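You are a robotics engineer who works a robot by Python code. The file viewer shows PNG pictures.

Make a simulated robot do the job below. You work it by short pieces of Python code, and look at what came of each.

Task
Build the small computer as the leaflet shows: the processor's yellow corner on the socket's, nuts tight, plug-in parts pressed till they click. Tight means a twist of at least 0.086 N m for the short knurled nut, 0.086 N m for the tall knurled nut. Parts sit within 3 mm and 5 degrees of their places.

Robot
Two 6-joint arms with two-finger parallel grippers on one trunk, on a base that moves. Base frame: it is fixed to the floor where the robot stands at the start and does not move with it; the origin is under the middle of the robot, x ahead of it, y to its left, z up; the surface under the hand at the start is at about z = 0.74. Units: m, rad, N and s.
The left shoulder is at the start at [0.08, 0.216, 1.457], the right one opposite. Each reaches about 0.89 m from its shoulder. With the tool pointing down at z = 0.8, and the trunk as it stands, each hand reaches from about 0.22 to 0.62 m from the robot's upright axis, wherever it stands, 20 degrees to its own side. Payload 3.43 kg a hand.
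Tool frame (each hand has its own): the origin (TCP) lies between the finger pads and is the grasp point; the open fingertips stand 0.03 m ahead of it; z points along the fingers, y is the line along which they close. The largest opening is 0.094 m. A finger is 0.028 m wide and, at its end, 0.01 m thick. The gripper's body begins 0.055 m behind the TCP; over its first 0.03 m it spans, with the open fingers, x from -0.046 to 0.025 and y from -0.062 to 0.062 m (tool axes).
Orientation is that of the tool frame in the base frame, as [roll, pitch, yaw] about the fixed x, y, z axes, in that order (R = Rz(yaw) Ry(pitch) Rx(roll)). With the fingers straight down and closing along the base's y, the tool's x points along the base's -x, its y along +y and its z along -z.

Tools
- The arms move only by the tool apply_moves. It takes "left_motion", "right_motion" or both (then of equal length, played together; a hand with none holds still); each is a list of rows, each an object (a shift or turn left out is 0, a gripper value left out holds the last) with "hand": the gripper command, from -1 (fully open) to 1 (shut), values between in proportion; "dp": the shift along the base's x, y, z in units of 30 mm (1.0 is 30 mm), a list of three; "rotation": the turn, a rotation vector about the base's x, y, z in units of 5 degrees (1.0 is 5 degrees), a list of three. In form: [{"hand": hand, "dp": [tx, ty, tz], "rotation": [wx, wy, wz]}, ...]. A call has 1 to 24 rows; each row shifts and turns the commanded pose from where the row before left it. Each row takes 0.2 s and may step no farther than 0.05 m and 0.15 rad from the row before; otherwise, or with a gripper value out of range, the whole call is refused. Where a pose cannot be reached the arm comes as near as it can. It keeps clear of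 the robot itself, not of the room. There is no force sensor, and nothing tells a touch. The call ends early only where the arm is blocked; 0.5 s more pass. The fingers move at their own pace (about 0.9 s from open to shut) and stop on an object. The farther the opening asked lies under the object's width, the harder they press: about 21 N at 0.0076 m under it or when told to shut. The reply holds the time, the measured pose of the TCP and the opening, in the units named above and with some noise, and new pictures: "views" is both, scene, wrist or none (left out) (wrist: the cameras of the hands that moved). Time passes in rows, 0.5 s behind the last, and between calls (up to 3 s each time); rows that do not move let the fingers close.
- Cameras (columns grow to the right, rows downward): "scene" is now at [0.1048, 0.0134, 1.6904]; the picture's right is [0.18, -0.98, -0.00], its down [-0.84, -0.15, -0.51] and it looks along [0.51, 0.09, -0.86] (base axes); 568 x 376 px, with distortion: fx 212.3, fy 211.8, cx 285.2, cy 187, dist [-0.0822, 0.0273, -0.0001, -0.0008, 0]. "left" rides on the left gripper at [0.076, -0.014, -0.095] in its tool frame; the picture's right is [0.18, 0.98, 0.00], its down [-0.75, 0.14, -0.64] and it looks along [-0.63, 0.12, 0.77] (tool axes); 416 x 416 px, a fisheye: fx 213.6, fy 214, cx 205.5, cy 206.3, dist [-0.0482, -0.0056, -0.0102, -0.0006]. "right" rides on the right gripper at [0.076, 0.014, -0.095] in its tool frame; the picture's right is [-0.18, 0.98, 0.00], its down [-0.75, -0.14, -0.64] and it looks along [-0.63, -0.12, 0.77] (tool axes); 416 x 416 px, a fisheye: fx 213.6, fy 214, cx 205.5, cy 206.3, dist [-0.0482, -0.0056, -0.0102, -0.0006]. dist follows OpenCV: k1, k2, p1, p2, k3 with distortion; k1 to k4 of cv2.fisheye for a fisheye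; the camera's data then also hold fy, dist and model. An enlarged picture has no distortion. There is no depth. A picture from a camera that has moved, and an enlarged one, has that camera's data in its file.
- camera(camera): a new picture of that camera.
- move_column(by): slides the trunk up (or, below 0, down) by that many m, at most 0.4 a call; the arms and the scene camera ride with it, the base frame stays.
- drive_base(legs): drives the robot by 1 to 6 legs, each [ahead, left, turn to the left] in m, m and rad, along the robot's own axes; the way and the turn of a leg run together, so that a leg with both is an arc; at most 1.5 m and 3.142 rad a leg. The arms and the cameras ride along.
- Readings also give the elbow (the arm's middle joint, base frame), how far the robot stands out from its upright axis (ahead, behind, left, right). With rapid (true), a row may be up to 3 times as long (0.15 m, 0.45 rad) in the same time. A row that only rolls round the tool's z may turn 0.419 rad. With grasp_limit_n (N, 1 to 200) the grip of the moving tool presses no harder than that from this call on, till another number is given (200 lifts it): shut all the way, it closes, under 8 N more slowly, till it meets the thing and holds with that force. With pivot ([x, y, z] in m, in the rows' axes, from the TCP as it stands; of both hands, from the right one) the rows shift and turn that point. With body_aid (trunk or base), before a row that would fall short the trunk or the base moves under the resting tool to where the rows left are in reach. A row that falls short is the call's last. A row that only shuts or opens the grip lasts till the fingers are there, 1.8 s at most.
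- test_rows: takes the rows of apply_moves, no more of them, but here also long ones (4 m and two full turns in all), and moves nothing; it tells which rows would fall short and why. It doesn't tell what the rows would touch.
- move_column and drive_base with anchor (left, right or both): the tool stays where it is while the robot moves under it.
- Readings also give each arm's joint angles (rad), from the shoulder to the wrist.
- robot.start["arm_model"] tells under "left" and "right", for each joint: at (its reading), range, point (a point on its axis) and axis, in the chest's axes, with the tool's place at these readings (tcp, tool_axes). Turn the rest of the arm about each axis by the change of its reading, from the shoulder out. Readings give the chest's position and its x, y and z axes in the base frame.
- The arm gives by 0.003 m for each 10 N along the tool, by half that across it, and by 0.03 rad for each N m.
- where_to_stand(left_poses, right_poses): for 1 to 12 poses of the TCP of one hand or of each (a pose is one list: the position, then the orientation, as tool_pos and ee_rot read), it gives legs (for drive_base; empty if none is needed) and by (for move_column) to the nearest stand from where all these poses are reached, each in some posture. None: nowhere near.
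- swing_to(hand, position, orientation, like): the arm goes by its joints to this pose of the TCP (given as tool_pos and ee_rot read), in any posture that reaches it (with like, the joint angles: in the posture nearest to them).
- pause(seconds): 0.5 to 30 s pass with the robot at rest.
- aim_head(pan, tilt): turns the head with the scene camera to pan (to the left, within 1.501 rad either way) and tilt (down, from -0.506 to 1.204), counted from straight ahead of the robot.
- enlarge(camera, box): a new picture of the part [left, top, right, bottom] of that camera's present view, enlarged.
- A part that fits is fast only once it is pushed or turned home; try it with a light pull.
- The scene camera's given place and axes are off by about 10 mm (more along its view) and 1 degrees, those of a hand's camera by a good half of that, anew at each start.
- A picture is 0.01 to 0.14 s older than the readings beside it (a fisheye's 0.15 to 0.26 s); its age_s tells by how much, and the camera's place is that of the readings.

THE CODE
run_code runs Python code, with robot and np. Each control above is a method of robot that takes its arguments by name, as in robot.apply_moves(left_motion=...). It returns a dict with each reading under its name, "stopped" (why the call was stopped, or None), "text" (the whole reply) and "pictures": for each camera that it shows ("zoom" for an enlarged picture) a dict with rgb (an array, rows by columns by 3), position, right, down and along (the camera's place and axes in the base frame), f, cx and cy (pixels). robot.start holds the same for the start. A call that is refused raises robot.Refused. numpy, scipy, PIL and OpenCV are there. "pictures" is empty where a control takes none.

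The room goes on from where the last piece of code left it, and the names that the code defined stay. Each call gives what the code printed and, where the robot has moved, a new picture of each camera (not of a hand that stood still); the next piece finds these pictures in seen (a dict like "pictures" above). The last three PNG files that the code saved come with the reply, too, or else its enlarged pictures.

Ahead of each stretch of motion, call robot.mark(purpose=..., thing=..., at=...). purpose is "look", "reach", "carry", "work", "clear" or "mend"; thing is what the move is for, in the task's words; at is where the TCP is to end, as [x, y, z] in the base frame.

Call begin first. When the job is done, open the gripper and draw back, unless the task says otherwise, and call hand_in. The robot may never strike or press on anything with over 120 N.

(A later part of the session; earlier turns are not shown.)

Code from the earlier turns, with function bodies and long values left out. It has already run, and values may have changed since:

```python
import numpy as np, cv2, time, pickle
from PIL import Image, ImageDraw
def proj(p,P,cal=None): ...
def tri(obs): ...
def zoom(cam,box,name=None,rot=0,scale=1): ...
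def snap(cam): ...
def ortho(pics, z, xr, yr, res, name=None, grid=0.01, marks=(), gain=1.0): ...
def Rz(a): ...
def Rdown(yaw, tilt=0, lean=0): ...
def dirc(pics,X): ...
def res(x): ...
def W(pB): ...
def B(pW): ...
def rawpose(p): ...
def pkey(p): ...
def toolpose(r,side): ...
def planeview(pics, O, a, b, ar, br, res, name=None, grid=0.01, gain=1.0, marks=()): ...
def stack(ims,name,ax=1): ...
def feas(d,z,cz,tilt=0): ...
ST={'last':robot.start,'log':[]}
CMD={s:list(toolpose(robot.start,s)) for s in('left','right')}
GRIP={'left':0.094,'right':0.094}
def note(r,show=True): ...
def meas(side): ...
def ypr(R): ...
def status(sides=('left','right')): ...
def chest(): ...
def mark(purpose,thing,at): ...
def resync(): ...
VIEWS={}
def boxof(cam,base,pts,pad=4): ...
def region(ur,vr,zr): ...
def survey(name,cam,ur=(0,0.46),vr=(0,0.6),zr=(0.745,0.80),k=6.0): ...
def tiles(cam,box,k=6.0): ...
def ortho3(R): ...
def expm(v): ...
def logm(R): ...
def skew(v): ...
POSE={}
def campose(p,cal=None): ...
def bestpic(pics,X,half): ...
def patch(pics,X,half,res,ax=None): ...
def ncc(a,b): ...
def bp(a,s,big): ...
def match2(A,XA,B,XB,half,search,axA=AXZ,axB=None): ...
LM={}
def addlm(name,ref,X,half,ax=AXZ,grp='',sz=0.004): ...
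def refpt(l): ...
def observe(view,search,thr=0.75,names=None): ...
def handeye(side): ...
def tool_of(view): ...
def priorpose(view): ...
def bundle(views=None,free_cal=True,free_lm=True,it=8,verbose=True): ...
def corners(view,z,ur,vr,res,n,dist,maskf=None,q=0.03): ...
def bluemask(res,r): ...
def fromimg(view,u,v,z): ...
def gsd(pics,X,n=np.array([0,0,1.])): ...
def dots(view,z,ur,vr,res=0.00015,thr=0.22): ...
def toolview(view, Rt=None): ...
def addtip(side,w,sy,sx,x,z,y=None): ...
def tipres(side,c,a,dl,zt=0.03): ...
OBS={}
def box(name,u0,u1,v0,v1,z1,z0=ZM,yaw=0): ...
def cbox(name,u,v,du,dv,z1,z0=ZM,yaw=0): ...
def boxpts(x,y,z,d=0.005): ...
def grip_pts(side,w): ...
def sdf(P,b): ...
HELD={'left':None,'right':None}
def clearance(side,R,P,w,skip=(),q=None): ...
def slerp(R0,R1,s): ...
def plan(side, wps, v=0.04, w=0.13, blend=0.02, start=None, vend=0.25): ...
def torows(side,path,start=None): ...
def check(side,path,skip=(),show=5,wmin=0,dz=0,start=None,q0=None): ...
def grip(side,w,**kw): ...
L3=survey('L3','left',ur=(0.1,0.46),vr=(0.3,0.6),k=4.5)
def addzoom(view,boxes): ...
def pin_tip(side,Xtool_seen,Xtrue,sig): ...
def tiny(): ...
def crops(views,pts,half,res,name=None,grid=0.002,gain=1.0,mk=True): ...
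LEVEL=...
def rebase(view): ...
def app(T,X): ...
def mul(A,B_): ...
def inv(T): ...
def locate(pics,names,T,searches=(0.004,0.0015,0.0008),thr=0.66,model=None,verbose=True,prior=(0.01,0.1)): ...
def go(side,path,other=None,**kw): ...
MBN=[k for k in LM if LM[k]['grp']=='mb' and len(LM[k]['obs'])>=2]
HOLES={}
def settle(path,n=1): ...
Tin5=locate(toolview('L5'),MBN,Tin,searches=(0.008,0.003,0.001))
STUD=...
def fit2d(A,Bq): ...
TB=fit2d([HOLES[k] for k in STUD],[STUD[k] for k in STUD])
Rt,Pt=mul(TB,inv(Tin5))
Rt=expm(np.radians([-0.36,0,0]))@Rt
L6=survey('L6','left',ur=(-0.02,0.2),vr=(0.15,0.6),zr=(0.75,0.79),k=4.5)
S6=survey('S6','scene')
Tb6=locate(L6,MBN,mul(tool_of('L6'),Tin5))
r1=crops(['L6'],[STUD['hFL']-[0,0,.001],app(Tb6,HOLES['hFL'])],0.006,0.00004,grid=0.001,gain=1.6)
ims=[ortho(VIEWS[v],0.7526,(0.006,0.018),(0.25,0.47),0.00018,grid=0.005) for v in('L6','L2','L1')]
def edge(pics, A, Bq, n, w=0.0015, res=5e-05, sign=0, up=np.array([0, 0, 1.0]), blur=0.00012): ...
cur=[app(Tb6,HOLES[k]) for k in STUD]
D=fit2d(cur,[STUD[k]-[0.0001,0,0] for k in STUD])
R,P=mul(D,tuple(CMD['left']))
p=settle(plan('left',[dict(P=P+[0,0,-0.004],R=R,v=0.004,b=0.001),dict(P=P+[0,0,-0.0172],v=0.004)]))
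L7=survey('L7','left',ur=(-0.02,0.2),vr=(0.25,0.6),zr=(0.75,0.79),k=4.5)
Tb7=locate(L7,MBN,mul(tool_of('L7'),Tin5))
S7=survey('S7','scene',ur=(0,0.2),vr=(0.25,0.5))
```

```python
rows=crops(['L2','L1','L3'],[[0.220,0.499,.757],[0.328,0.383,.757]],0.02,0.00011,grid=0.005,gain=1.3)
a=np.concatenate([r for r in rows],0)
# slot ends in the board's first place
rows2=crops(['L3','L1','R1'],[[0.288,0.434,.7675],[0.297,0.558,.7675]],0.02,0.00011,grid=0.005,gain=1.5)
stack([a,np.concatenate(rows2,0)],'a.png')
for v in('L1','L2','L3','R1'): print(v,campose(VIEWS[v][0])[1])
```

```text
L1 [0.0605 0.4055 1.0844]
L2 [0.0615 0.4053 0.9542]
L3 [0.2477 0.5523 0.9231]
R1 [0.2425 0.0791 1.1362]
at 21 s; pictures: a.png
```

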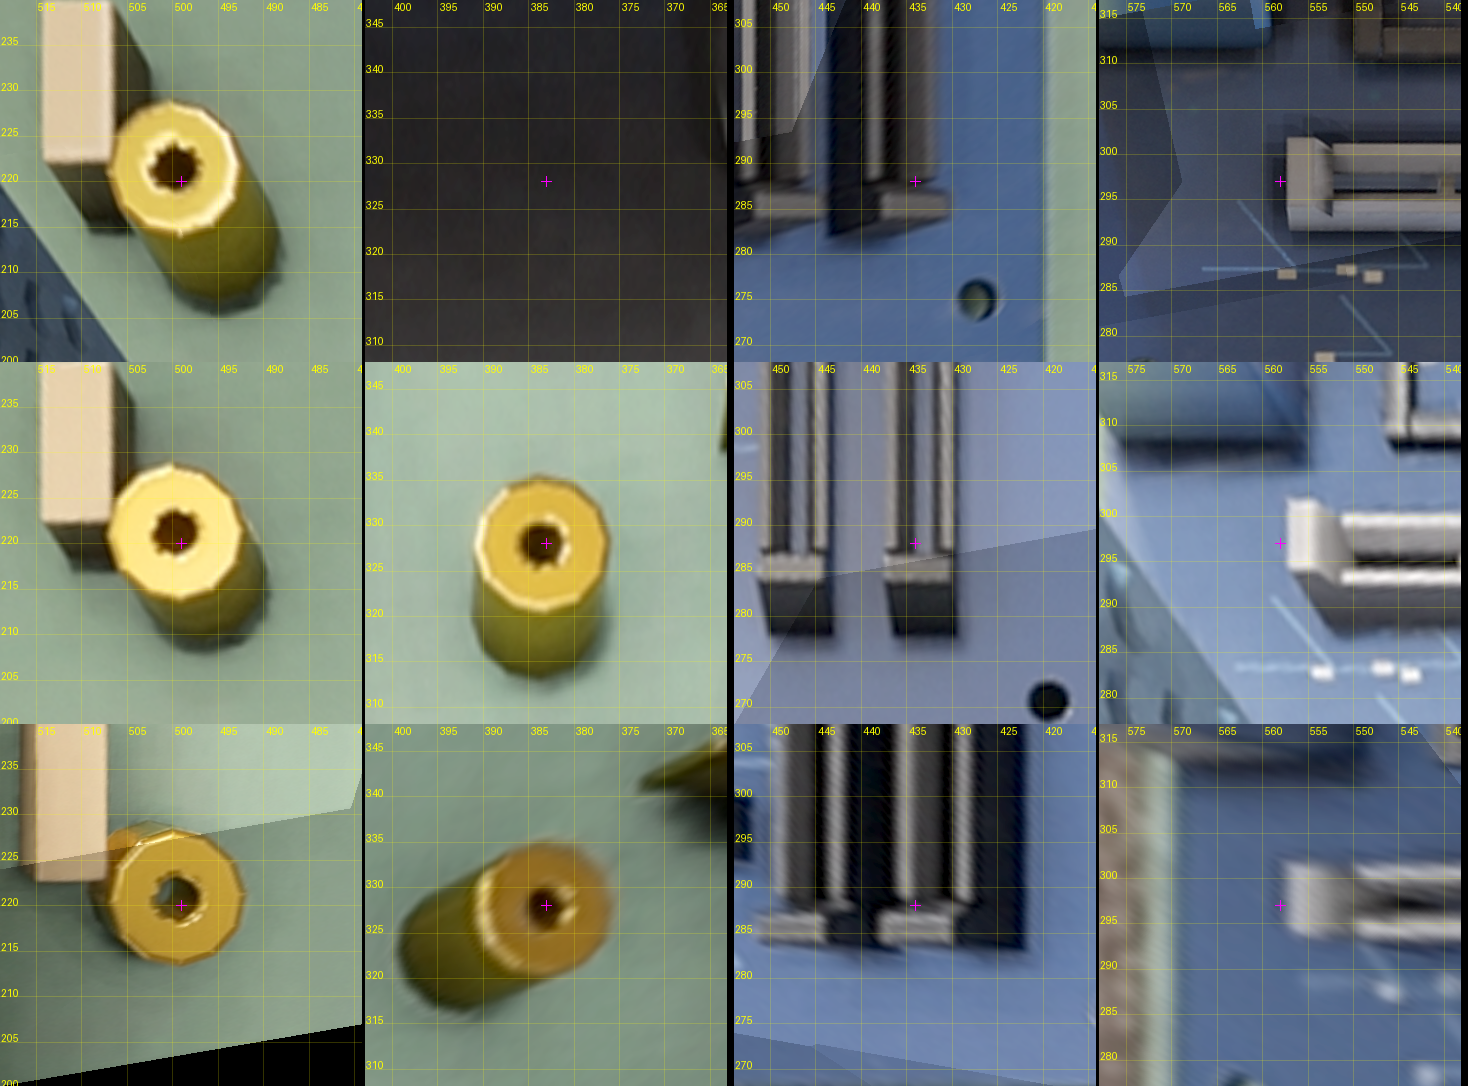

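```python
src=open('lib11.py').read()
src=src.replace("(len(l['obs'])>=2 if free_lm else True)","(len(l['obs'])>=2 or 'X0' in l if free_lm else True)")
src=src.replace("            for v,(d,sg) in l['obs'].items():","            if free_lm and 'X0' in l: acc(idx3,np.eye(3)/l['s0'],(X-l['X0'])/l['s0'])\n            for v,(d,sg) in l['obs'].items():")
src+=r'''
def refpt(l):
    R,t=campose(VIEWS[l['ref']][0])
    if 'Q' in l: return t+R@l['Q']
    d=R@l['obs'][l['ref']][0]; n=np.cross(*l['ax'])
    return t+d*((l['X']-t)@n)/(d@n)
def observe(view,search,thr=0.7,names=None):
    n=0
    for k,l in LM.items():
        if (names is not None and k not in names) or (names is None and not l['alive']) or l['ref']==view: continue
        l['obs'].pop(view,None)
        Y,sc,g=match2(VIEWS[l['ref']],refpt(l),VIEWS[view],l['X'],l['half'],search,l.get('axA',l['ax']),l['ax'])
        if sc>thr: l['obs'][view]=(dirc(VIEWS[view],Y),(0.12*g+3e-5)*(1+6*(1-sc))); n+=1
    return n
def transfer(k,new,T,grp,s0=0.0006):
    l=LM[k]; R,t=campose(VIEWS[l['ref']][0]); X=app(T,l['X'])
    LM[new]=dict(X=X,X0=X.copy(),s0=s0,ref=l['ref'],Q=(refpt(l)-t)@R,half=l['half'],axA=l.get('axA',l['ax']),ax=(T[0]@l['ax'][0],T[0]@l['ax'][1]),grp=grp,alive=True,z0=X[2],sz=0.01,obs={},sX=1e-4)
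def kill(*grps):
    for k,l in LM.items():
        if l['grp'] in grps or k in grps or any(g.endswith('*') and k.startswith(g[:-1]) for g in grps): l['alive']=False
def fix(view,s=(0.003,0.001),verbose=True):
    for s_ in s: observe(view,s_); e=bundle([view],False,False,it=6,verbose=verbose and s_==s[-1])
    return e
'''
open('lib11.py','w').write(src); exec(src)
R,P=CMD['left']
go('left',[(P+[0,0,-0.0008],R,0.0)])
mark('clear','main board',P+[0,0,0.04])
grip('left',0.036)
L8=survey('L8','left',ur=(-0.02,0.2),vr=(0.25,0.6),zr=(0.75,0.79),k=4.5); S8=survey('S8','scene')
for s_ in(0.002,0.001):
    print(observe('L8',s_),observe('S8',s_)); e=bundle(verbose=2 if s_<0.002 else 0)
Tb8=locate(L8,MBN,Tb7); print('rot',np.degrees(logm(Tb8[0])))
for k in STUD: print(k,np.round((app(Tb8,HOLES[k])-STUD[k])*1000,2))
tiny()
```

```text
left P=[101.1 438.2 801.7] ypr=[ 0.03  7.91 -0.09] w=21.9 | meas-cmd mm [ 0.4 -1.7  0.6] deg [-0.03 -0.01  0.13] | q=[-0.2  -0.13  0.    1.95 -0.02 -1.68  0.19]
left P=[101.2 440.1 798.6] ypr=[ 0.03  7.91 -0.09] w=35.7 | meas-cmd mm [ 0.6  0.3 -2.5] deg [-0.03 -0.01  0.13] | q=[-0.2  -0.13  0.    1.94 -0.02 -1.68  0.19]
3 24
4 24
scene [ -0.73   1.39 -16.4   -3.92   9.77  -4.36] +- [0.96 0.96 0.9  1.03 1.11 1.27]
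left [ 0.13  4.83  2.68 -1.29  1.42  8.28] +- [0.22 0.31 0.27 1.04 1.31 1.35]
right [ 3.53  0.77  0.14 -2.22  4.76 -7.36] +- [0.25 0.36 0.32 1.38 1.34 1.33]
L8 n 4 inl 4 med mm 0.04 vs reading [-0.5 -0.4 -0.2 -0.   0.5 -0.4] sd [0.42 0.38 0.36]
S8 n 24 inl 24 med mm 0.13 vs reading [ 0.1  0.  -0.1  0.1  0.  -0.2] sd [0.9  0.98 0.94]
locate n 20 inl 20 med 0.06 moved mm [ 0.4  -0.24 -0.13] deg [-0.07 -0.11 -0.06] sd [0.07 0.06 0.12] [0.08 0.09 0.05]
rot [ 0.0794 -0.1517  0.2103]
hFL [-0.3  -0.29 -8.09]
hFR [ 0.12 -0.57 -8.3 ]
hBR [ 0.01  0.12 -7.9 ]
hBL [-0.15 -0.16 -7.74]
at 22 s; pictures: scene, left, t.png
```

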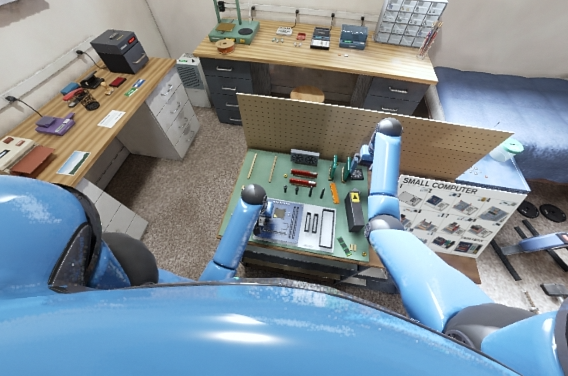

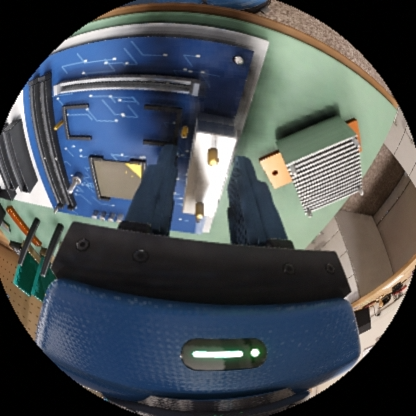

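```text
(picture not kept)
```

```python
rebase('L8'); HELD['left']=None
TB=(Rz(np.degrees(logm(Tb8[0])[2])),None); c0=np.mean(list(HOLES.values()),0); TB=(TB[0],app(Tb8,c0)-TB[0]@c0); print(TB)
for k in MBN: transfer(k,'b'+k,TB,'b')
LEVEL['b']=[]
kill('trBL')
observe('L8',0.001); observe('S8',0.001); observe('L7',0.001,names=[k for k in LM if LM[k]['grp']=='b' and 0])
e=bundle(verbose=2)
ZB=0.763
def bbox(name,u0,u1,v0,v1,h,h0=0):
    c=app(TB,[(u0+u1)/2,(v0+v1)/2,0]); cbox(name,c[0],c[1],u1-u0,v1-v0,ZB+h,ZB+h0,yaw=0.2)
bbox('board',0.2686,0.4386,0.412,0.5825,0,-0.01); bbox('io',0.3145,0.378,0.559,0.5805,0.027); bbox('post1',0.323,0.328,0.567,0.572,0.037); bbox('post2',0.365,0.370,0.567,0.572,0.037)
bbox('slotR',0.2835,0.4235,0.4302,0.4382,0.0088); bbox('slotL',0.2835,0.4235,0.4442,0.4522,0.0088); bbox('slotG',0.294,0.302,0.462,0.5575,0.0088)
bbox('hsL',0.377,0.383,0.542,0.548,0.024); bbox('hsR',0.377,0.383,0.464,0.470,0.024); bbox('caps',0.422,0.430,0.470,0.542,0.01); bbox('pinL',0.3255,0.3285,0.5515,0.5545,0.01); bbox('pinR',0.3255,0.3285,0.458,0.461,0.01)
box('blk1',0.2222,0.2435,0.5075,0.5155,0.757); box('blk2',0.2222,0.2435,0.558,0.566,0.757)
cbox('hs',0.083,0.531,0.052,0.052,0.788,yaw=-45)
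for n in('tallL','tallR','antL','antR','ramB','ramF','gpu','drvL','drvR','restL','restR','psu','fan','nutD','frames'): OBS[n]=(OBS[n][0]+[0.002,0.002,0.001],)+OBS[n][1:]
box('table',-0.015,0.47,-0.75,0.61,0.747,0.0); box('peg',0.469,0.48,-0.45,0.61,1.057,0.7)
NC=np.array([0.2212,0.5005,0.757]); cbox('nutC',*NC[:2],0.0105,0.0105,0.757); cbox('nutB',0.328,0.3835,0.0145,0.0145,0.757)
Rg=Rdown(60); Pg=np.r_[NC[:2],0.749+0.03]+Rg[:,0]*0.0025
R,P=CMD['left']
p=settle(plan('left',[dict(P=P+[0,0,0.042],v=0.025,b=0.012),dict(P=P+[0.06,0.02,0.045],R=Rdown(25,3),b=0.03),dict(P=Pg+[0,0,0.045],R=Rg,w=0.024,b=0.015),dict(P=Pg+[0,0,0.02],v=0.015)]))
check('left',p,show=6); print(sorted([(round(d*1000,1),k) for k,d in clearance('left',Rg,Pg,0.024).items()])[:5],sorted([(round(d*1000,1),k) for k,d in clearance('left',Rg,Pg,0.0145).items()])[:5])
```

```text
rebase left P [101.  439.1 799.3] ypr [ 0.05  7.97 -0.12] shift mm [ 0.4 -0.7 -1.8] deg [-0.06 -0.08  0.15]
(array([[ 1.    , -0.0037,  0.    ],
       [ 0.0037,  1.    ,  0.    ],
       [ 0.    ,  0.    ,  1.    ]]), array([-0.2456, -0.1322,  0.0044]))
scene [ -0.7    1.58 -16.39  -3.75   9.7   -4.61] +- [0.85 0.9  0.81 0.98 1.02 1.05]
left [ 0.11  4.82  2.71 -1.19  1.57  8.04] +- [0.2  0.26 0.24 0.92 1.16 1.13]
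right [ 3.53  0.75  0.15 -2.36  4.87 -7.57] +- [0.24 0.36 0.31 1.34 1.22 1.18]
L8 n 24 inl 24 med mm 0.01 vs reading [-0.4 -0.4 -0.2 -0.2  0.8 -0.3] sd [0.21 0.23 0.22]
S8 n 42 inl 41 med mm 0.09 vs reading [ 0.   0.  -0.1  0.1  0.  -0.2] sd [0.81 0.86 0.88]
rows 14 unreached [] q end [-0.    0.26  0.    1.49  0.   -1.74  1.05] min q4 1.49 min q6 -1.88
 clear: ['f-/io 7.0@0', 'f+/io 7.4@0', 'f-/board 10.1@0', 'f-/hsL 10.3@0', 'f-/pinL 10.4@0', 'f+/board 11.5@0']
[(np.float64(2.0), ('f+', 'table')), (np.float64(2.0), ('f-', 'table')), (np.float64(3.0), ('f-', 'blk1')), (np.float64(4.8), ('f+', 'nutC')), (np.float64(4.9), ('f-', 'nutC'))] [(np.float64(0.3), ('f+', 'nutC')), (np.float64(0.5), ('f-', 'nutC')), (np.float64(0.7), ('f-', 'blk1')), (np.float64(1.5), ('f+', 'blk1')), (np.float64(2.0), ('f+', 'table'))]
at 22 s; pictures: none, as the robot has not moved
```

```python
Rg=Rdown(59); Pg=np.r_[NC[:2],0.749+0.03]+Rg[:,0]*0.0038
print(sorted([(round(d*1000,1),k) for k,d in clearance('left',Rg,Pg,0.0145).items()])[:5])
p=settle(plan('left',[dict(P=P+[0,0,0.042],v=0.025,b=0.012),dict(P=P+[0.06,0.02,0.045],R=Rdown(25,3),b=0.03),dict(P=Pg+[0,0,0.045],R=Rg,w=0.024,b=0.015),dict(P=Pg+[0,0,0.02],v=0.015)]))
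mark('reach','short knurled nut',Pg)
go('left',p)
L9=survey('L9','left',ur=(0.05,0.3),vr=(0.3,0.6),zr=(0.75,0.77),k=4.5)
for s_ in(0.003,0.001):
    print(observe('L9',s_)); e=bundle(verbose=2 if s_<0.002 else 0)
R9,P9=tool_of('L9'); print((P9-CMD['left'][1])*1000,ypr(R9))
a=crops(['L9'],[NC],0.025,0.00008,grid=0.005)[0]
stack([a,ortho(L9,0.763,(0.08,0.28),(0.36,0.58),0.00032,grid=0.02)],'a.png')
```

```text
[(np.float64(0.2), ('f-', 'nutC')), (np.float64(0.5), ('f+', 'nutC')), (np.float64(2.0), ('f+', 'blk1')), (np.float64(2.0), ('f+', 'table')), (np.float64(2.0), ('f-', 'blk1'))]
left P=[218.7 497.6 800.4] ypr=[58.77 -0.23  0.09] w=23.9 | meas-cmd mm [-0.5  0.3  1.4] deg [-0.15  0.2  -0.23] | q=[-0.01  0.26  0.    1.48  0.   -1.75  1.03]
8
8
scene [ -0.87   1.93 -16.6   -3.28   9.78  -5.32] +- [0.83 0.87 0.79 0.94 0.97 1.  ]
left [ 0.12  4.56  2.87 -1.72  1.42  7.12] +- [0.19 0.24 0.22 0.88 1.06 1.05]
right [ 3.55  0.75  0.15 -2.96  5.05 -8.11] +- [0.24 0.36 0.31 1.32 1.19 1.15]
S8 n 42 inl 41 med mm 0.09 vs reading [ 0.   0.  -0.1  0.   0.  -0.2] sd [0.78 0.83 0.86]
L9 n 8 inl 8 med mm 0.03 vs reading [ 1.  -0.7 -1.7 -0.1 -0.6 -0.2] sd [0.25 0.23 0.21]
[ 0.5237 -0.0239 -0.2573] [58.8008 -0.137   0.1501]
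at 26 s; pictures: scene, left, a.png
```

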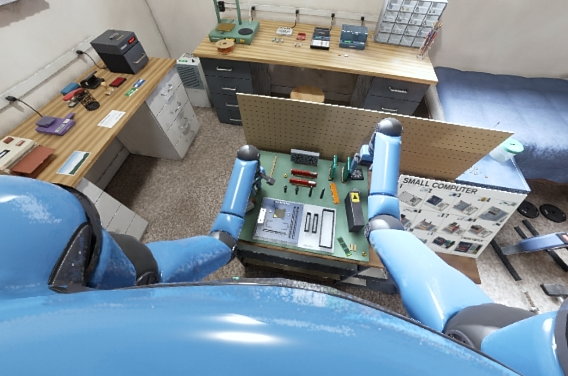

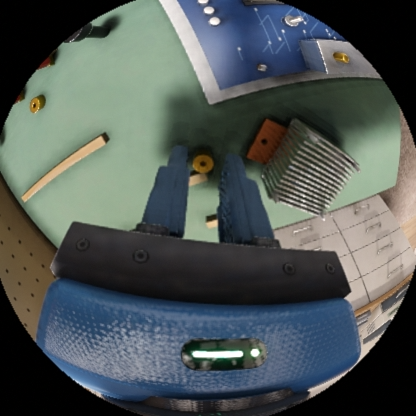

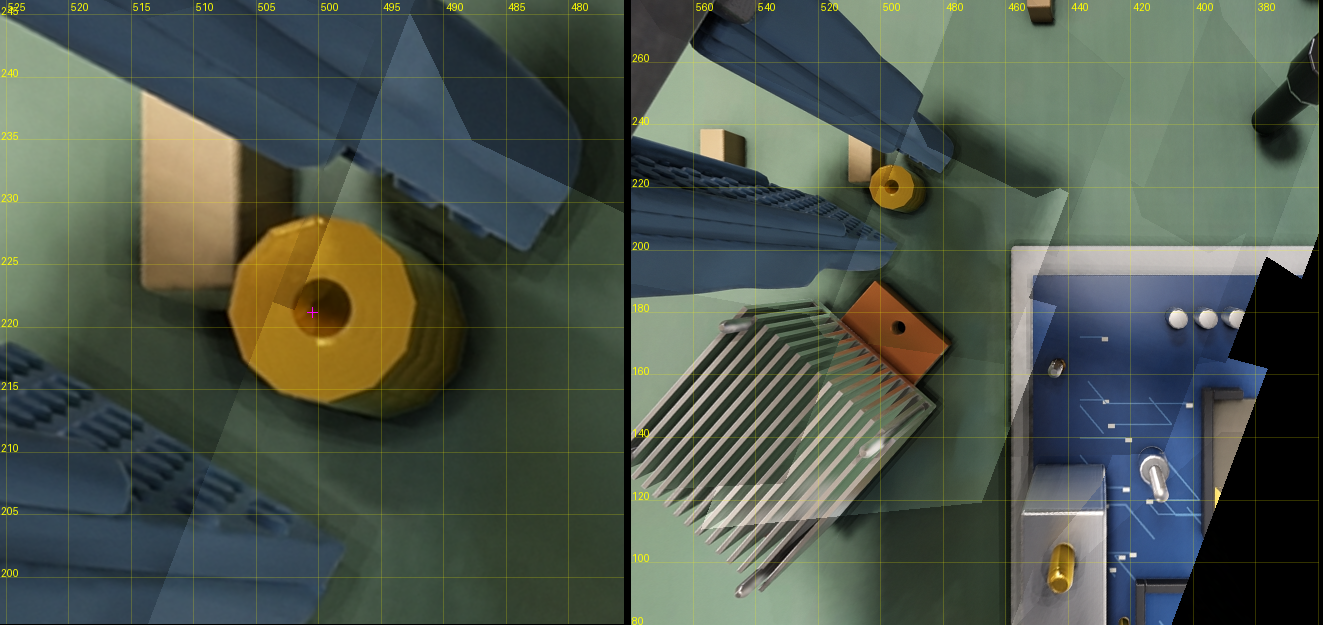

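```python
S9=survey('S9','scene',ur=(0,0.3),vr=(0.4,0.62)); del VIEWS['S9']
ims=[ortho(v,0.753,(0.0,0.26),(0.42,0.62),0.00045,grid=0.02) for v in (S8,S9,L8)]
stack(ims,'a.png')
p=zoom('left',[230,60,400,230],'b.png',rot=180,scale=1.6)
```

```text
at 26 s; pictures: a.png, b.png
```

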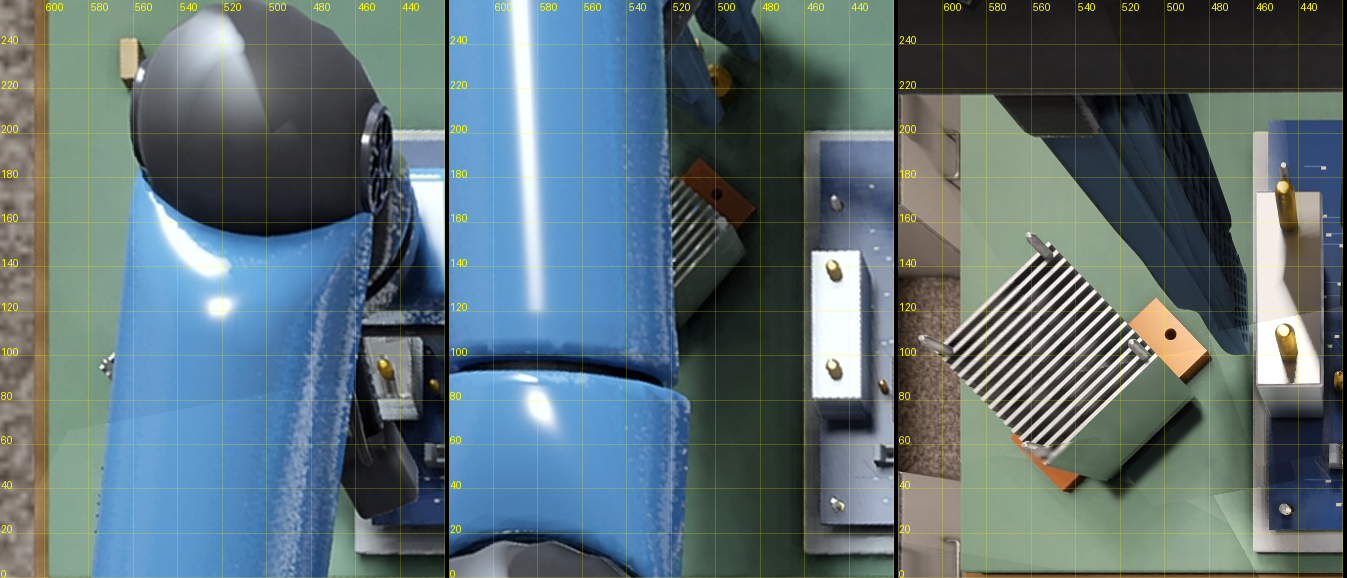

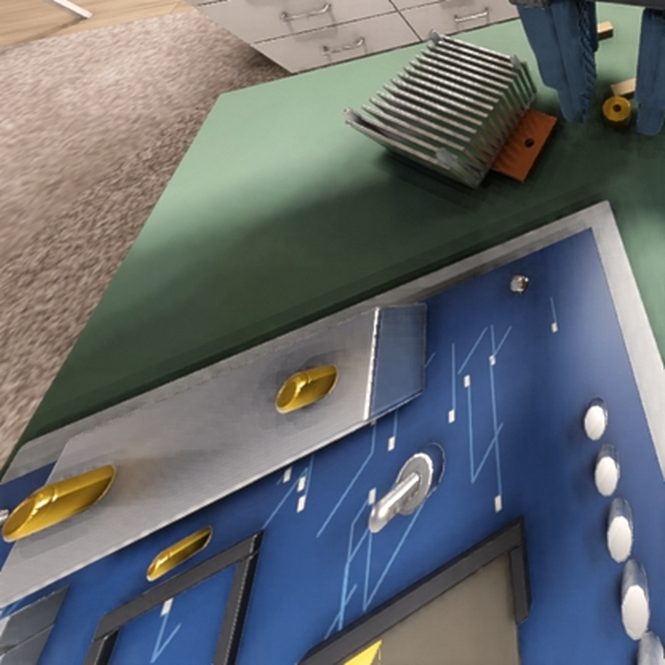

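```python
kill('hsH','hsC')
S9=survey('S9','scene'); print(observe('S9',0.002)); e=bundle(verbose=False)
print('missing',[k for k,l in LM.items() if l['alive'] and 'S8' in l['obs'] and 'S9' not in l['obs']])
ortho(S9,0.753,(-0.01,0.52),(-0.02,0.62),0.00062,'a.png',grid=0.05);
cbox('hs',0.145,0.532,0.054,0.054,0.791,yaw=-43); cbox('hstab',0.145,0.532,0.032,0.10,0.753,yaw=47)
```

```text
46
missing ['bmb22']
at 26 s; pictures: a.png
```

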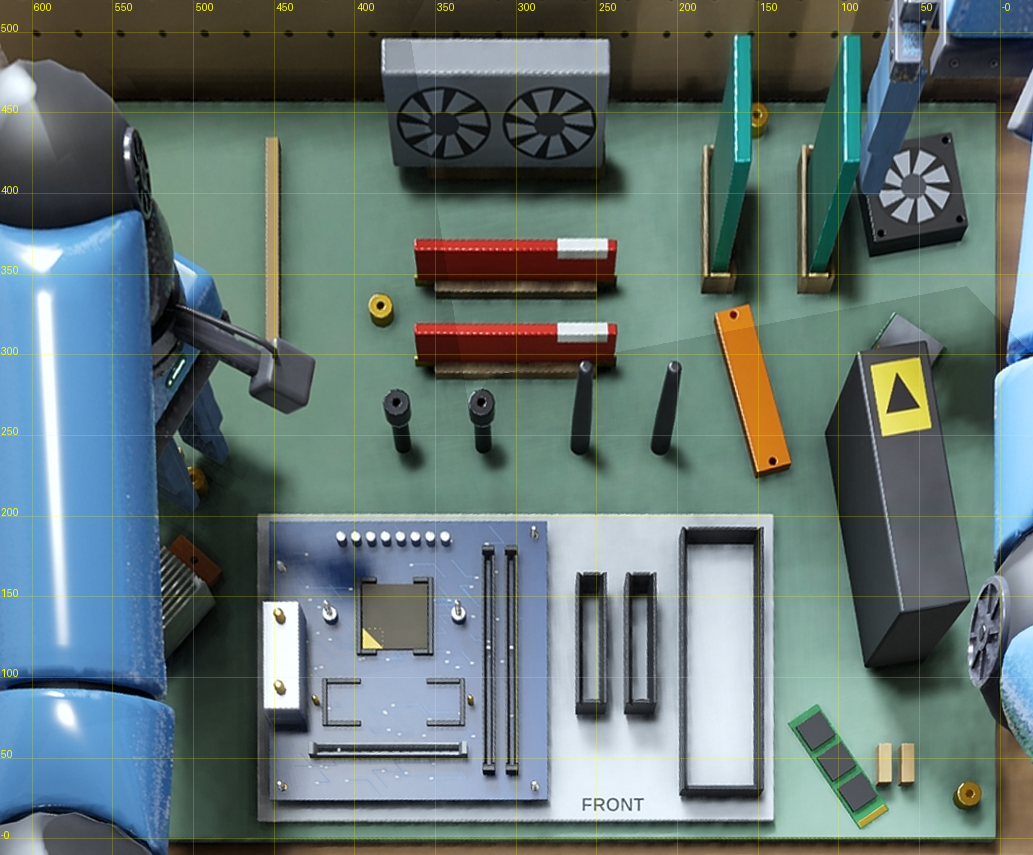

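```python
rebase('L9')
print(LM['nutC']['X'],list(LM['nutC']['obs']))
NC=np.array([0.2214,0.4999,0.757])
Rg=Rdown(59); Pg=np.r_[NC[:2],0.749+0.03]+Rg[:,0]*0.0038
p=plan('left',[dict(P=Pg,R=Rg,v=0.01)]); check('left',p)
go('left',p); grip('left',0.0); kill('nutC')
def handview(name,side,k=5,box=None):
    base=snap(side); b=box or ([160,115,255,215] if side=='left' else [155,115,250,215])
    out=tiles(side,b,k)+[base]; Rt,Pt=meas(side)
    for p in out: p['Rt'],p['Pt'],p['w']=Rt,Pt,ST['last'][side+'_gripper_width']
    key=('tool',name); POSE[key]=handeye(side)
    return [dict(p,key=key) for p in out]
def toolplane(tv,z,half=0.02,res=0.00006,grid=0.002,gain=1.4,marks=(),c=(0,0)):
    return planeview(tv,[0,0,z],[1,0,0],[0,1,0],(c[0]-half,c[0]+half),(c[1]+half,c[1]-half),res,grid=grid,gain=gain,marks=marks)
H=handview('h','left'); Image.fromarray(toolplane(H,0.022)).save('a.png')
```

```text
rebase left P [219.8 497.2 798.7] ypr [58.8  -0.13  0.15] shift mm [ 0.5  0.  -0.3] deg [-0.04  0.2  -0.2 ]
[0.2211 0.4997 0.7569] ['L1', 'R0', 'L2', 'L3', 'S3', 'L9']
rows 4 unreached [] q end [-0.01  0.26  0.    1.43  0.   -1.68  1.04] min q4 1.43 min q6 -1.73
 clear: ['f+/table 2.0@3', 'f-/table 2.0@3', 'f+/nutC 4.4@3', 'f-/blk1 4.8@1', 'f-/nutC 5.2@1']
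left P=[218.2 496.1 781. ] ypr=[58.83  0.17 -0.03] w=23.9 | meas-cmd mm [-1.3 -0.5  2. ] deg [ 0.13 -0.12 -0.17] | q=[-0.01  0.26  0.    1.43 -0.   -1.68  1.03]
left P=[218.5 496.  780.6] ypr=[59.29  0.23 -0.09] w=13.2 | meas-cmd mm [-0.9 -0.6  1.6] deg [ 0.15 -0.2   0.29] | q=[-0.01  0.26  0.    1.43 -0.   -1.68  1.04]
at 28 s; pictures: scene, left, a.png
```

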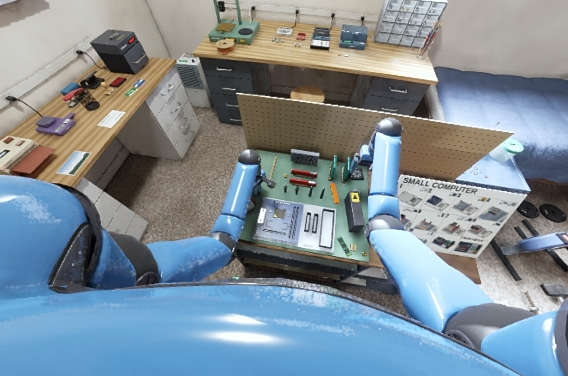

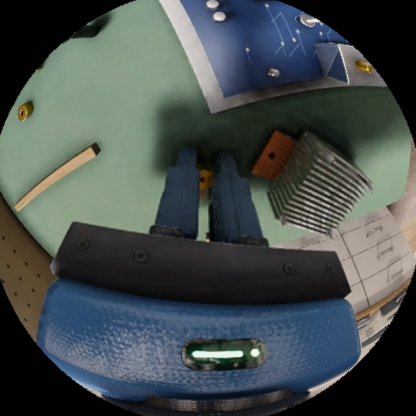

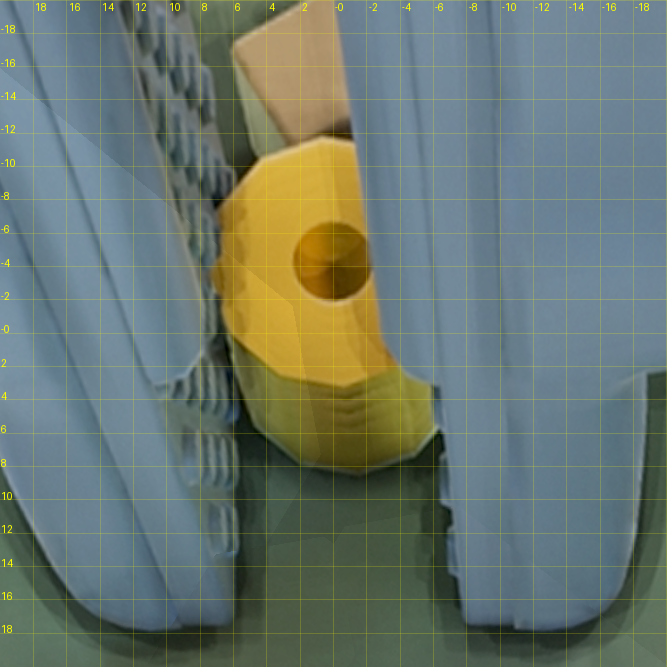

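```python
del OBS['nutC']
nut_in=np.array([-0.0042,0.00005,0.0318])   # centre of the nut's underside, tool frame
HELD['left']=boxpts((-0.005,0.005),(-0.005,0.005),(-0.01,0))+nut_in
R,P=CMD['left']; St=STUD['hBL']
Rt=Rdown(75); Pt=St+[0,0,0.003]-Rt@nut_in
p=settle(plan('left',[dict(P=P+[0,0,0.036],v=0.02,b=0.012),dict(P=Pt+[0,0,0.012],R=Rt,b=0.01),dict(P=Pt,v=0.008)],v=0.03))
check('left',p,wmin=0.0135)
mark('carry','short knurled nut',Pt-[0,0,0.011])
go('left',p)
L10=survey('L10','left',ur=(0.02,0.3),vr=(0.28,0.56),zr=(0.75,0.77),k=4.5)
for s_ in(0.003,0.001):
    print(observe('L10',s_)); e=bundle(verbose=2 if s_<0.002 else 0)
R9,P9=tool_of('L10'); print((P9-CMD['left'][1])*1000,ypr(R9),'nut - stud',(P9+R9@nut_in-St)*1000)
H=handview('h','left')
stack([toolplane(H,0.0218,half=0.016),crops([H and L10],[St],0.016,0.00006)[0]],'a.png')
```

```text
rows 9 unreached [] q end [-0.15  0.11  0.    1.7   0.   -1.81  1.46] min q4 1.45 min q6 -1.84
 clear: ['f+/blk1 1.3@0', 'f-/blk1 2.3@0', 'held/blk1 2.4@0', 'held/studhBL 3.0@7', 'held/table 4.4@0']
left P=[161.3 440.8 806.8] ypr=[74.81  0.06 -0.21] w=13.2 | meas-cmd mm [-0.3  0.9  1. ] deg [ 0.   -0.21 -0.19] | q=[-0.16  0.11  0.    1.7  -0.   -1.81  1.46]
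24
25
scene [ -1.     2.14 -16.77  -3.06   9.77  -5.8 ] +- [0.77 0.79 0.77 0.86 0.92 0.97]
left [ 0.15  4.5   2.61 -1.94  1.69  6.47] +- [0.17 0.22 0.21 0.74 0.94 0.98]
right [ 3.57  0.76  0.15 -3.13  5.07 -8.42] +- [0.24 0.36 0.31 1.28 1.16 1.13]
S9 n 46 inl 45 med mm 0.09 vs reading [-0.1 -0.   0.1 -0.  -0.1  0.3] sd [0.72 0.79 0.84]
L10 n 25 inl 25 med mm 0.04 vs reading [-0.3 -1.6  1.8  0.1 -0.   1.3] sd [0.18 0.18 0.17]
[-0.8616 -0.663   2.6349] [74.9328  0.1281 -0.1595] nut - stud [-0.7529 -0.6186  5.6444]
at 30 s; pictures: scene, left, a.png
```

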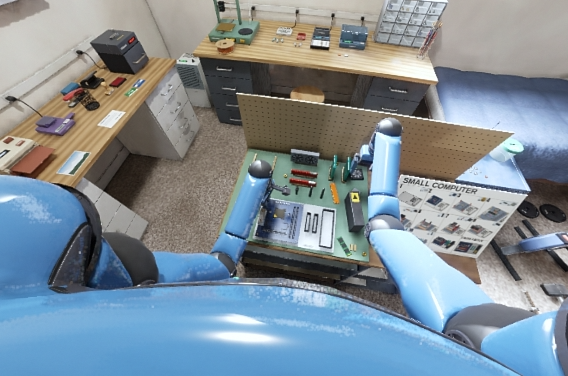

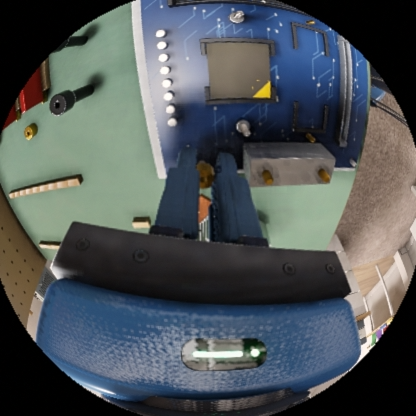

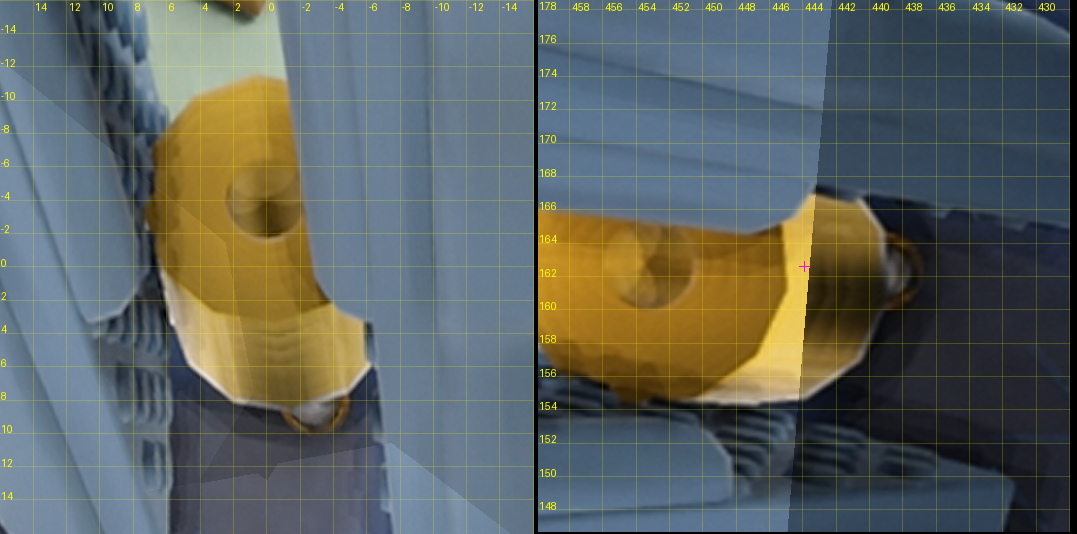

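```python
print('age',L10[0]['age_s'],L9[0]['age_s'],L6[0]['age_s'],L3[0]['age_s'])
r=note(robot.pause(seconds=0.5)); status(['left'])
L11=survey('L11','left',ur=(0.02,0.3),vr=(0.28,0.56),zr=(0.75,0.77),k=4.5)
fix('L11'); R9,P9=tool_of('L11'); print((P9-CMD['left'][1])*1000,ypr(R9),'nut - stud',(P9+R9@nut_in-St)*1000); tiny()
```

```text
age 0.24 0.218 0.221 0.227
left P=[161.4 440.8 807.2] ypr=[74.81  0.06 -0.21] w=13.2 | meas-cmd mm [-0.2  0.9  1.4] deg [ 0.   -0.21 -0.19] | q=[-0.16  0.11  0.    1.71 -0.   -1.81  1.46]
L11 n 24 inl 24 med mm 0.04 vs reading [ 0.5 -1.5 -0.7 -0.4 -0.3  0.8] sd [0.11 0.12 0.07]
[ 0.0693 -0.5081  0.48  ] [74.8909  0.1147 -0.2088] nut - stud [ 0.2055 -0.4789  3.4885]
at 30 s; pictures: scene, t.png
```

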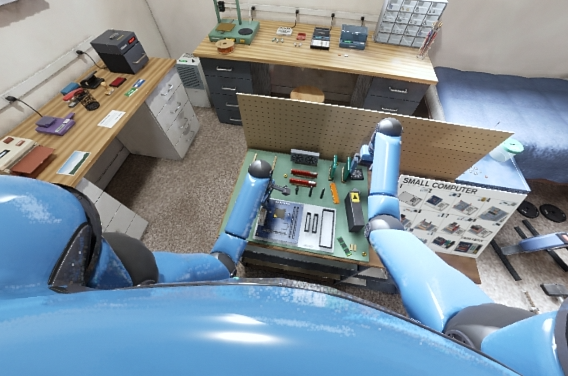

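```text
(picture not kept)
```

```python
for v in('L3','L6','L7','L9','L10'):
    for p in VIEWS[v]: p['loose']=4
lib=r'''
CNT=[20]
def look(side,ur=(0.0,0.25),vr=(0.25,0.5),zr=(0.75,0.77),wait=True,k=4.5,keep=True,full=False,verbose=True,s=(0.003,0.001)):
    if wait: note(robot.pause(seconds=0.5))
    CNT[0]+=1; n=side[0].upper()+str(CNT[0]); survey(n,side,ur,vr,zr,k)
    if full:
        for s_ in s: observe(n,s_); bundle(verbose=1 and s_==s[-1] and 2)
    else: fix(n,s,verbose)
    if side!='scene':
        R,P=tool_of(n); Rc,Pc=CMD[side]
        print(n,'P',np.round(P*1000,1),'ypr',np.round(ypr(R),2),'vis-cmd',np.round((P-Pc)*1000,2),np.round(np.degrees(logm(R@Rc.T)),2))
    return n
def nutview(n,side,z=0.022):
    Re,te=handeye(side); return toolview(n)
'''
open('lib13.py','w').write(lib); exec(lib)
rebase('L11'); nut_in=np.array([-0.0044,0.00005,0.0323])
R,P=CMD['left']; Rt=Rdown(ypr(R)[0]); Pt=St+[0,0,-0.003]-Rt@nut_in
p=plan('left',[dict(P=Pt+[0,0,0.004],R=Rt,v=0.003,b=0.0005),dict(P=Pt,v=0.003)])
go('left',p)
n=look('left',ur=(0.05,0.2),vr=(0.33,0.46)); R9,P9=tool_of(n); print('nut - stud',(P9+R9@nut_in-St)*1000)
H=handview('h','left'); Image.fromarray(toolplane(H,0.0223,half=0.016)).save('a.png')
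```

```text
rebase left P [161.6 439.3 806.3] ypr [74.89  0.11 -0.21] shift mm [ 0.1 -0.5  0.5] deg [ 0.06 -0.23 -0.11]
left P=[160.9 440.  801.1] ypr=[74.81  0.06 -0.21] w=13.2 | meas-cmd mm [-0.6  0.4  0.8] deg [ 0.   -0.21 -0.08] | q=[-0.15  0.11  0.    1.69 -0.   -1.8   1.46]
L21 n 22 inl 22 med mm 0.04 vs reading [ 0.9 -0.1 -0.1 -0.3 -0.1  0.5] sd [0.12 0.14 0.1 ]
L21 P [161.4 440.  800.6] ypr [74.86  0.15 -0.18] vis-cmd [-0.06  0.41  0.26] [ 0.1  -0.22 -0.03]
nut - stud [ 0.0658  0.4655 -2.7328]
at 32 s; pictures: scene, left, a.png
```

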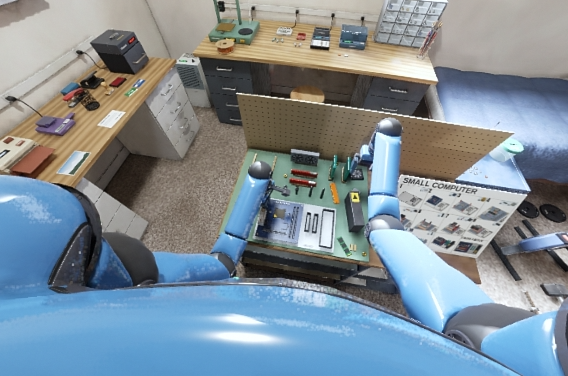

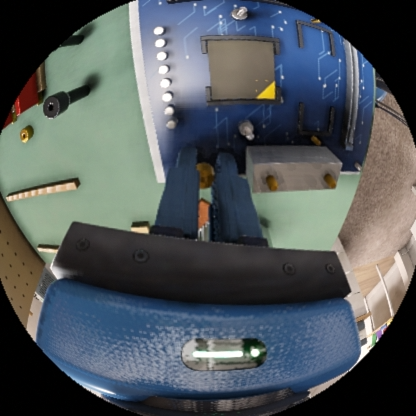

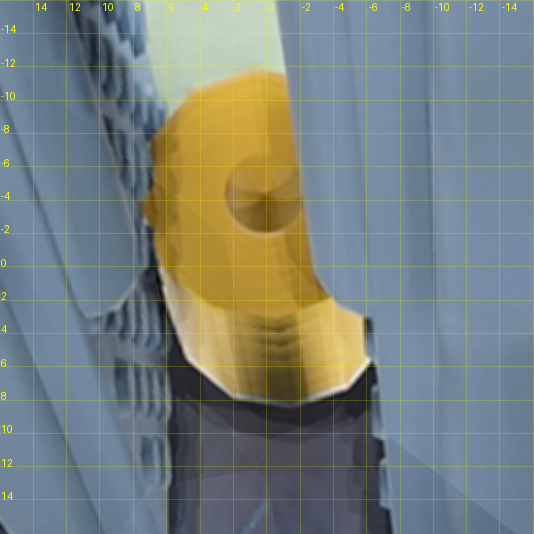

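```python
R,P=CMD['left']
go('left',plan('left',[dict(P=P+[0,0,-0.002],v=0.003)]))
n=look('left',ur=(0.05,0.2),vr=(0.33,0.46)); R9,P9=tool_of(n); print('nut - stud',(P9+R9@nut_in-St)*1000)
H=handview('h','left'); Image.fromarray(toolplane(H,0.0223,half=0.016)).save('a.png')
```

```text
left P=[160.4 440.6 799.6] ypr=[74.81  0.06 -0.21] w=13.2 | meas-cmd mm [-1.1  1.   1.3] deg [ 0.   -0.21 -0.08] | q=[-0.15  0.11  0.    1.69 -0.   -1.79  1.46]
L22 n 22 inl 22 med mm 0.04 vs reading [ 1.4 -0.4 -0.7 -0.2  0.   0.8] sd [0.12 0.14 0.1 ]
L22 P [161.4 440.1 799.1] ypr [74.87  0.09 -0.3 ] vis-cmd [-0.1   0.45  0.77] [ 0.01 -0.31 -0.02]
nut - stud [ 0.0741  0.4586 -4.2235]
at 33 s; pictures: scene, a.png
```

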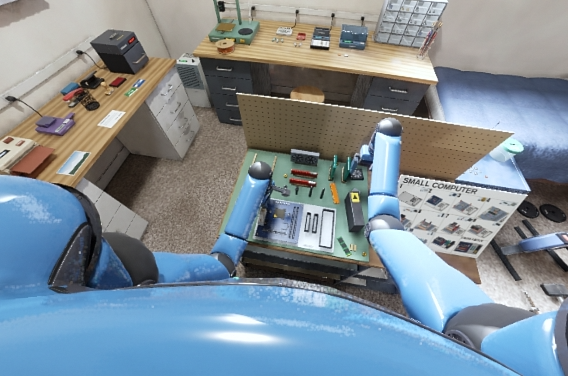

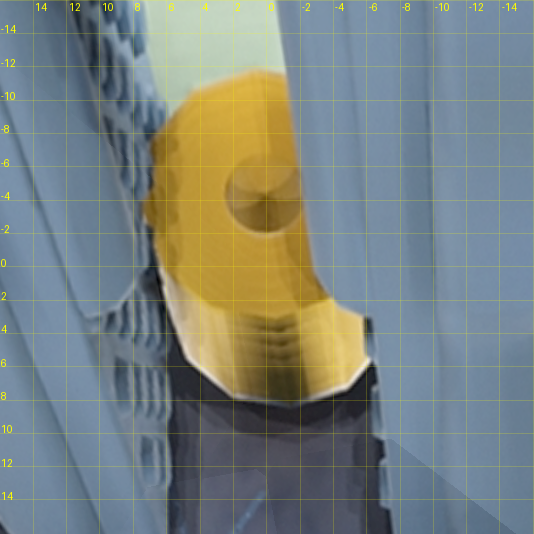

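```python
lib=r'''
def rollsteps(deg,step=22.0):
    N=max(1,int(np.ceil(abs(deg)/step)))
    while True:
        s=np.minimum(1,np.minimum(0.55+0.45*np.arange(N),0.4+0.35*np.arange(N)[::-1])) if N>1 else np.array([1.])
        if s.sum()*step>=abs(deg): return s/s.sum()*deg
        N+=1
def turn(side,deg,C=None,dz=0.0,step=22.0,w=None,pre=(),post=(),**kw):
    # turn about the vertical through C (default: the TCP); pre/post: grip rows
    R,P=CMD[side]; a=np.cumsum(rollsteps(deg,step)); C=P.copy() if C is None else np.r_[C[:2],P[2]]
    w=GRIP[side] if w is None else w
    path=[(P,R,x) for x in pre]+[(C+Rz(x)@(P-C)+[0,0,dz*x/deg],Rz(x)@R,w) for x in a]
    path+=[(path[-1][0],path[-1][1],x) for x in post]
    return path
'''
open('lib14.py','w').write(lib); exec(lib)
R,P=CMD['left']; Cn=P+R@nut_in
for st_ in (20,8.5):
    p=turn('left',-170,Cn,dz=-0.001,step=st_)
    try: print(st_,robot.test_rows(left_motion=torows('left',p))['text'])
    except robot.Refused as ex: print('refused',ex)
check('left',p,wmin=0.0135,skip=['studhBL']);
```

```text
20 every row is in reach
8.5 every row is in reach
rows 22 unreached [] q end [-0.13  0.11  0.    1.68  0.   -1.79 -1.53] min q4 1.68 min q6 -1.79
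 clear: ['held/board 2.5@21', 'f-/io 4.1@15', 'f+/board 4.3@21', 'f-/board 4.3@21', 'f+/io 4.5@3']
at 33 s; pictures: scene
```

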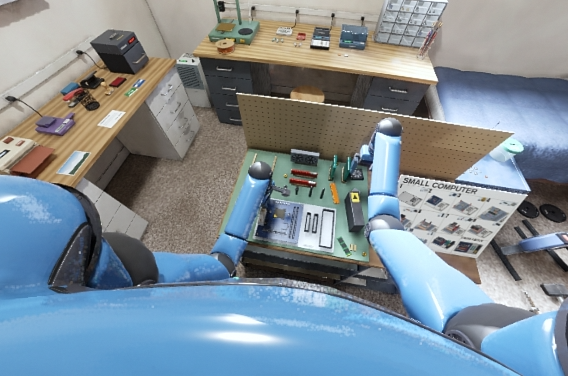

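```python
mark('work','short knurled nut',P)
p=turn('left',-170,Cn,dz=-0.001,step=20)
try: go('left',p)
except robot.Refused as ex:
    print('refused',ex); go('left',turn('left',-170,Cn,dz=-0.001,step=8.5))
n=look('left',ur=(0.03,0.2),vr=(0.3,0.5),full=True); R9,P9=tool_of(n); print('nut - stud',(P9+R9@nut_in-St)*1000)
H=handview('h','left'); Image.fromarray(toolplane(H,0.0223,half=0.016)).save('a.png')
```

```text
left P=[162.7 447.5 799. ] ypr=[-94.97  -0.    -0.26] w=13.2 | meas-cmd mm [-0.3 -0.8  1.7] deg [0.02 0.26 0.14] | q=[-0.13  0.11  0.    1.68  0.   -1.79 -1.53]
scene [ -0.9    1.88 -16.76  -3.41   9.61  -5.86] +- [0.77 0.77 0.78 0.83 0.91 0.98]
left [ 0.03  4.35  2.79 -1.33  2.23  6.5 ] +- [0.16 0.21 0.21 0.71 0.92 0.95]
right [ 3.58  0.8   0.19 -2.76  5.13 -8.54] +- [0.24 0.35 0.31 1.27 1.16 1.14]
L22 n 22 inl 22 med mm 0.02 vs reading [ 1.2 -0.4 -0.5  0.1  0.1  0.7] sd [0.18 0.19 0.17]
L23 n 3 inl 3 med mm 0.04 vs reading [ 0.7  0.1 -1.1  0.6 -0.6 -0.4] sd [0.3  0.32 0.27]
L23 P [163.1 448.3 797.8] ypr [-95.05   0.08  -0.11] vis-cmd [0.18 0.02 0.47] [-0.07  0.12  0.06]
nut - stud [ 0.1147 -0.0192 -5.521 ]
at 35 s; pictures: scene, left, a.png
```

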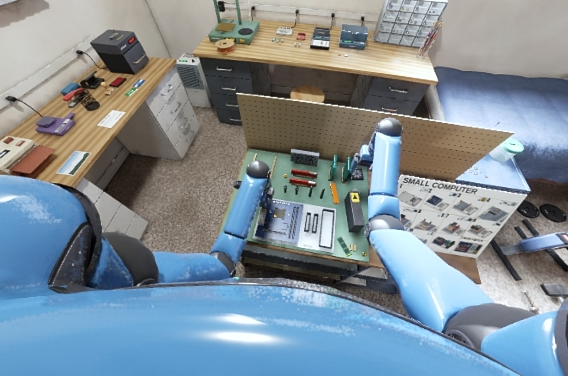

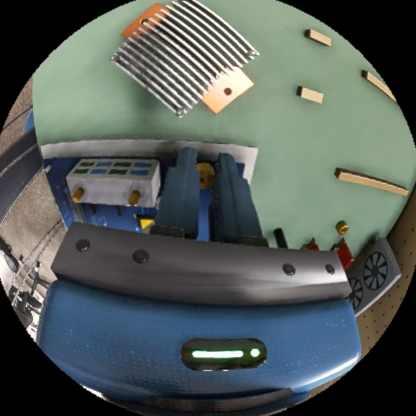

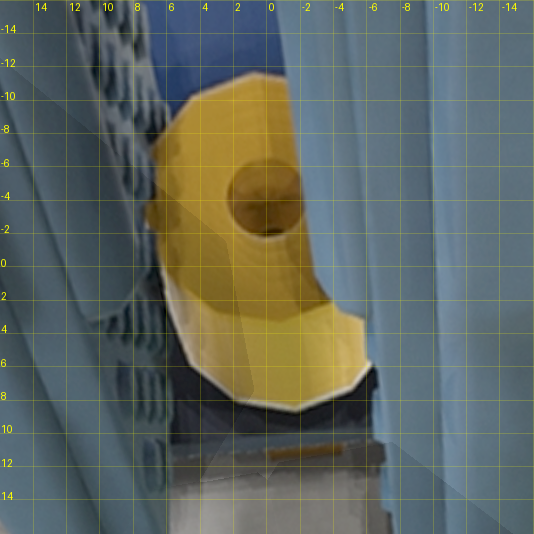

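```python
R,P=CMD['left']; Cn=P+R@nut_in
p=turn('left',-75,Cn,dz=-0.0006,step=22)
go('left',p)
n=look('left',ur=(0.03,0.25),vr=(0.35,0.56)); R9,P9=tool_of(n); print('nut - stud',(P9+R9@nut_in-St)*1000)
H=handview('h','left'); Image.fromarray(toolplane(H,0.0223,half=0.016)).save('a.png')
```

```text
left P=[166.7 444.1 797.4] ypr=[-170.02    0.17    0.09] w=13.2 | meas-cmd mm [-0.3 -0.6  0.7] deg [-0.12  0.15  0.09] | q=[-0.14  0.12  0.    1.66  0.   -1.79 -2.83]
L24 n 5 inl 5 med mm 0.07 vs reading [ 0.5  0.2 -0.1  0.2 -0.5  0.2] sd [0.16 0.19 0.16]
L24 P [166.8 444.9 797.4] ypr [-170.12    0.22    0.21] vis-cmd [-0.17  0.24  0.69] [-0.24  0.19 -0.01]
nut - stud [-0.2715  0.1068 -5.8926]
at 37 s; pictures: scene, left, a.png
```

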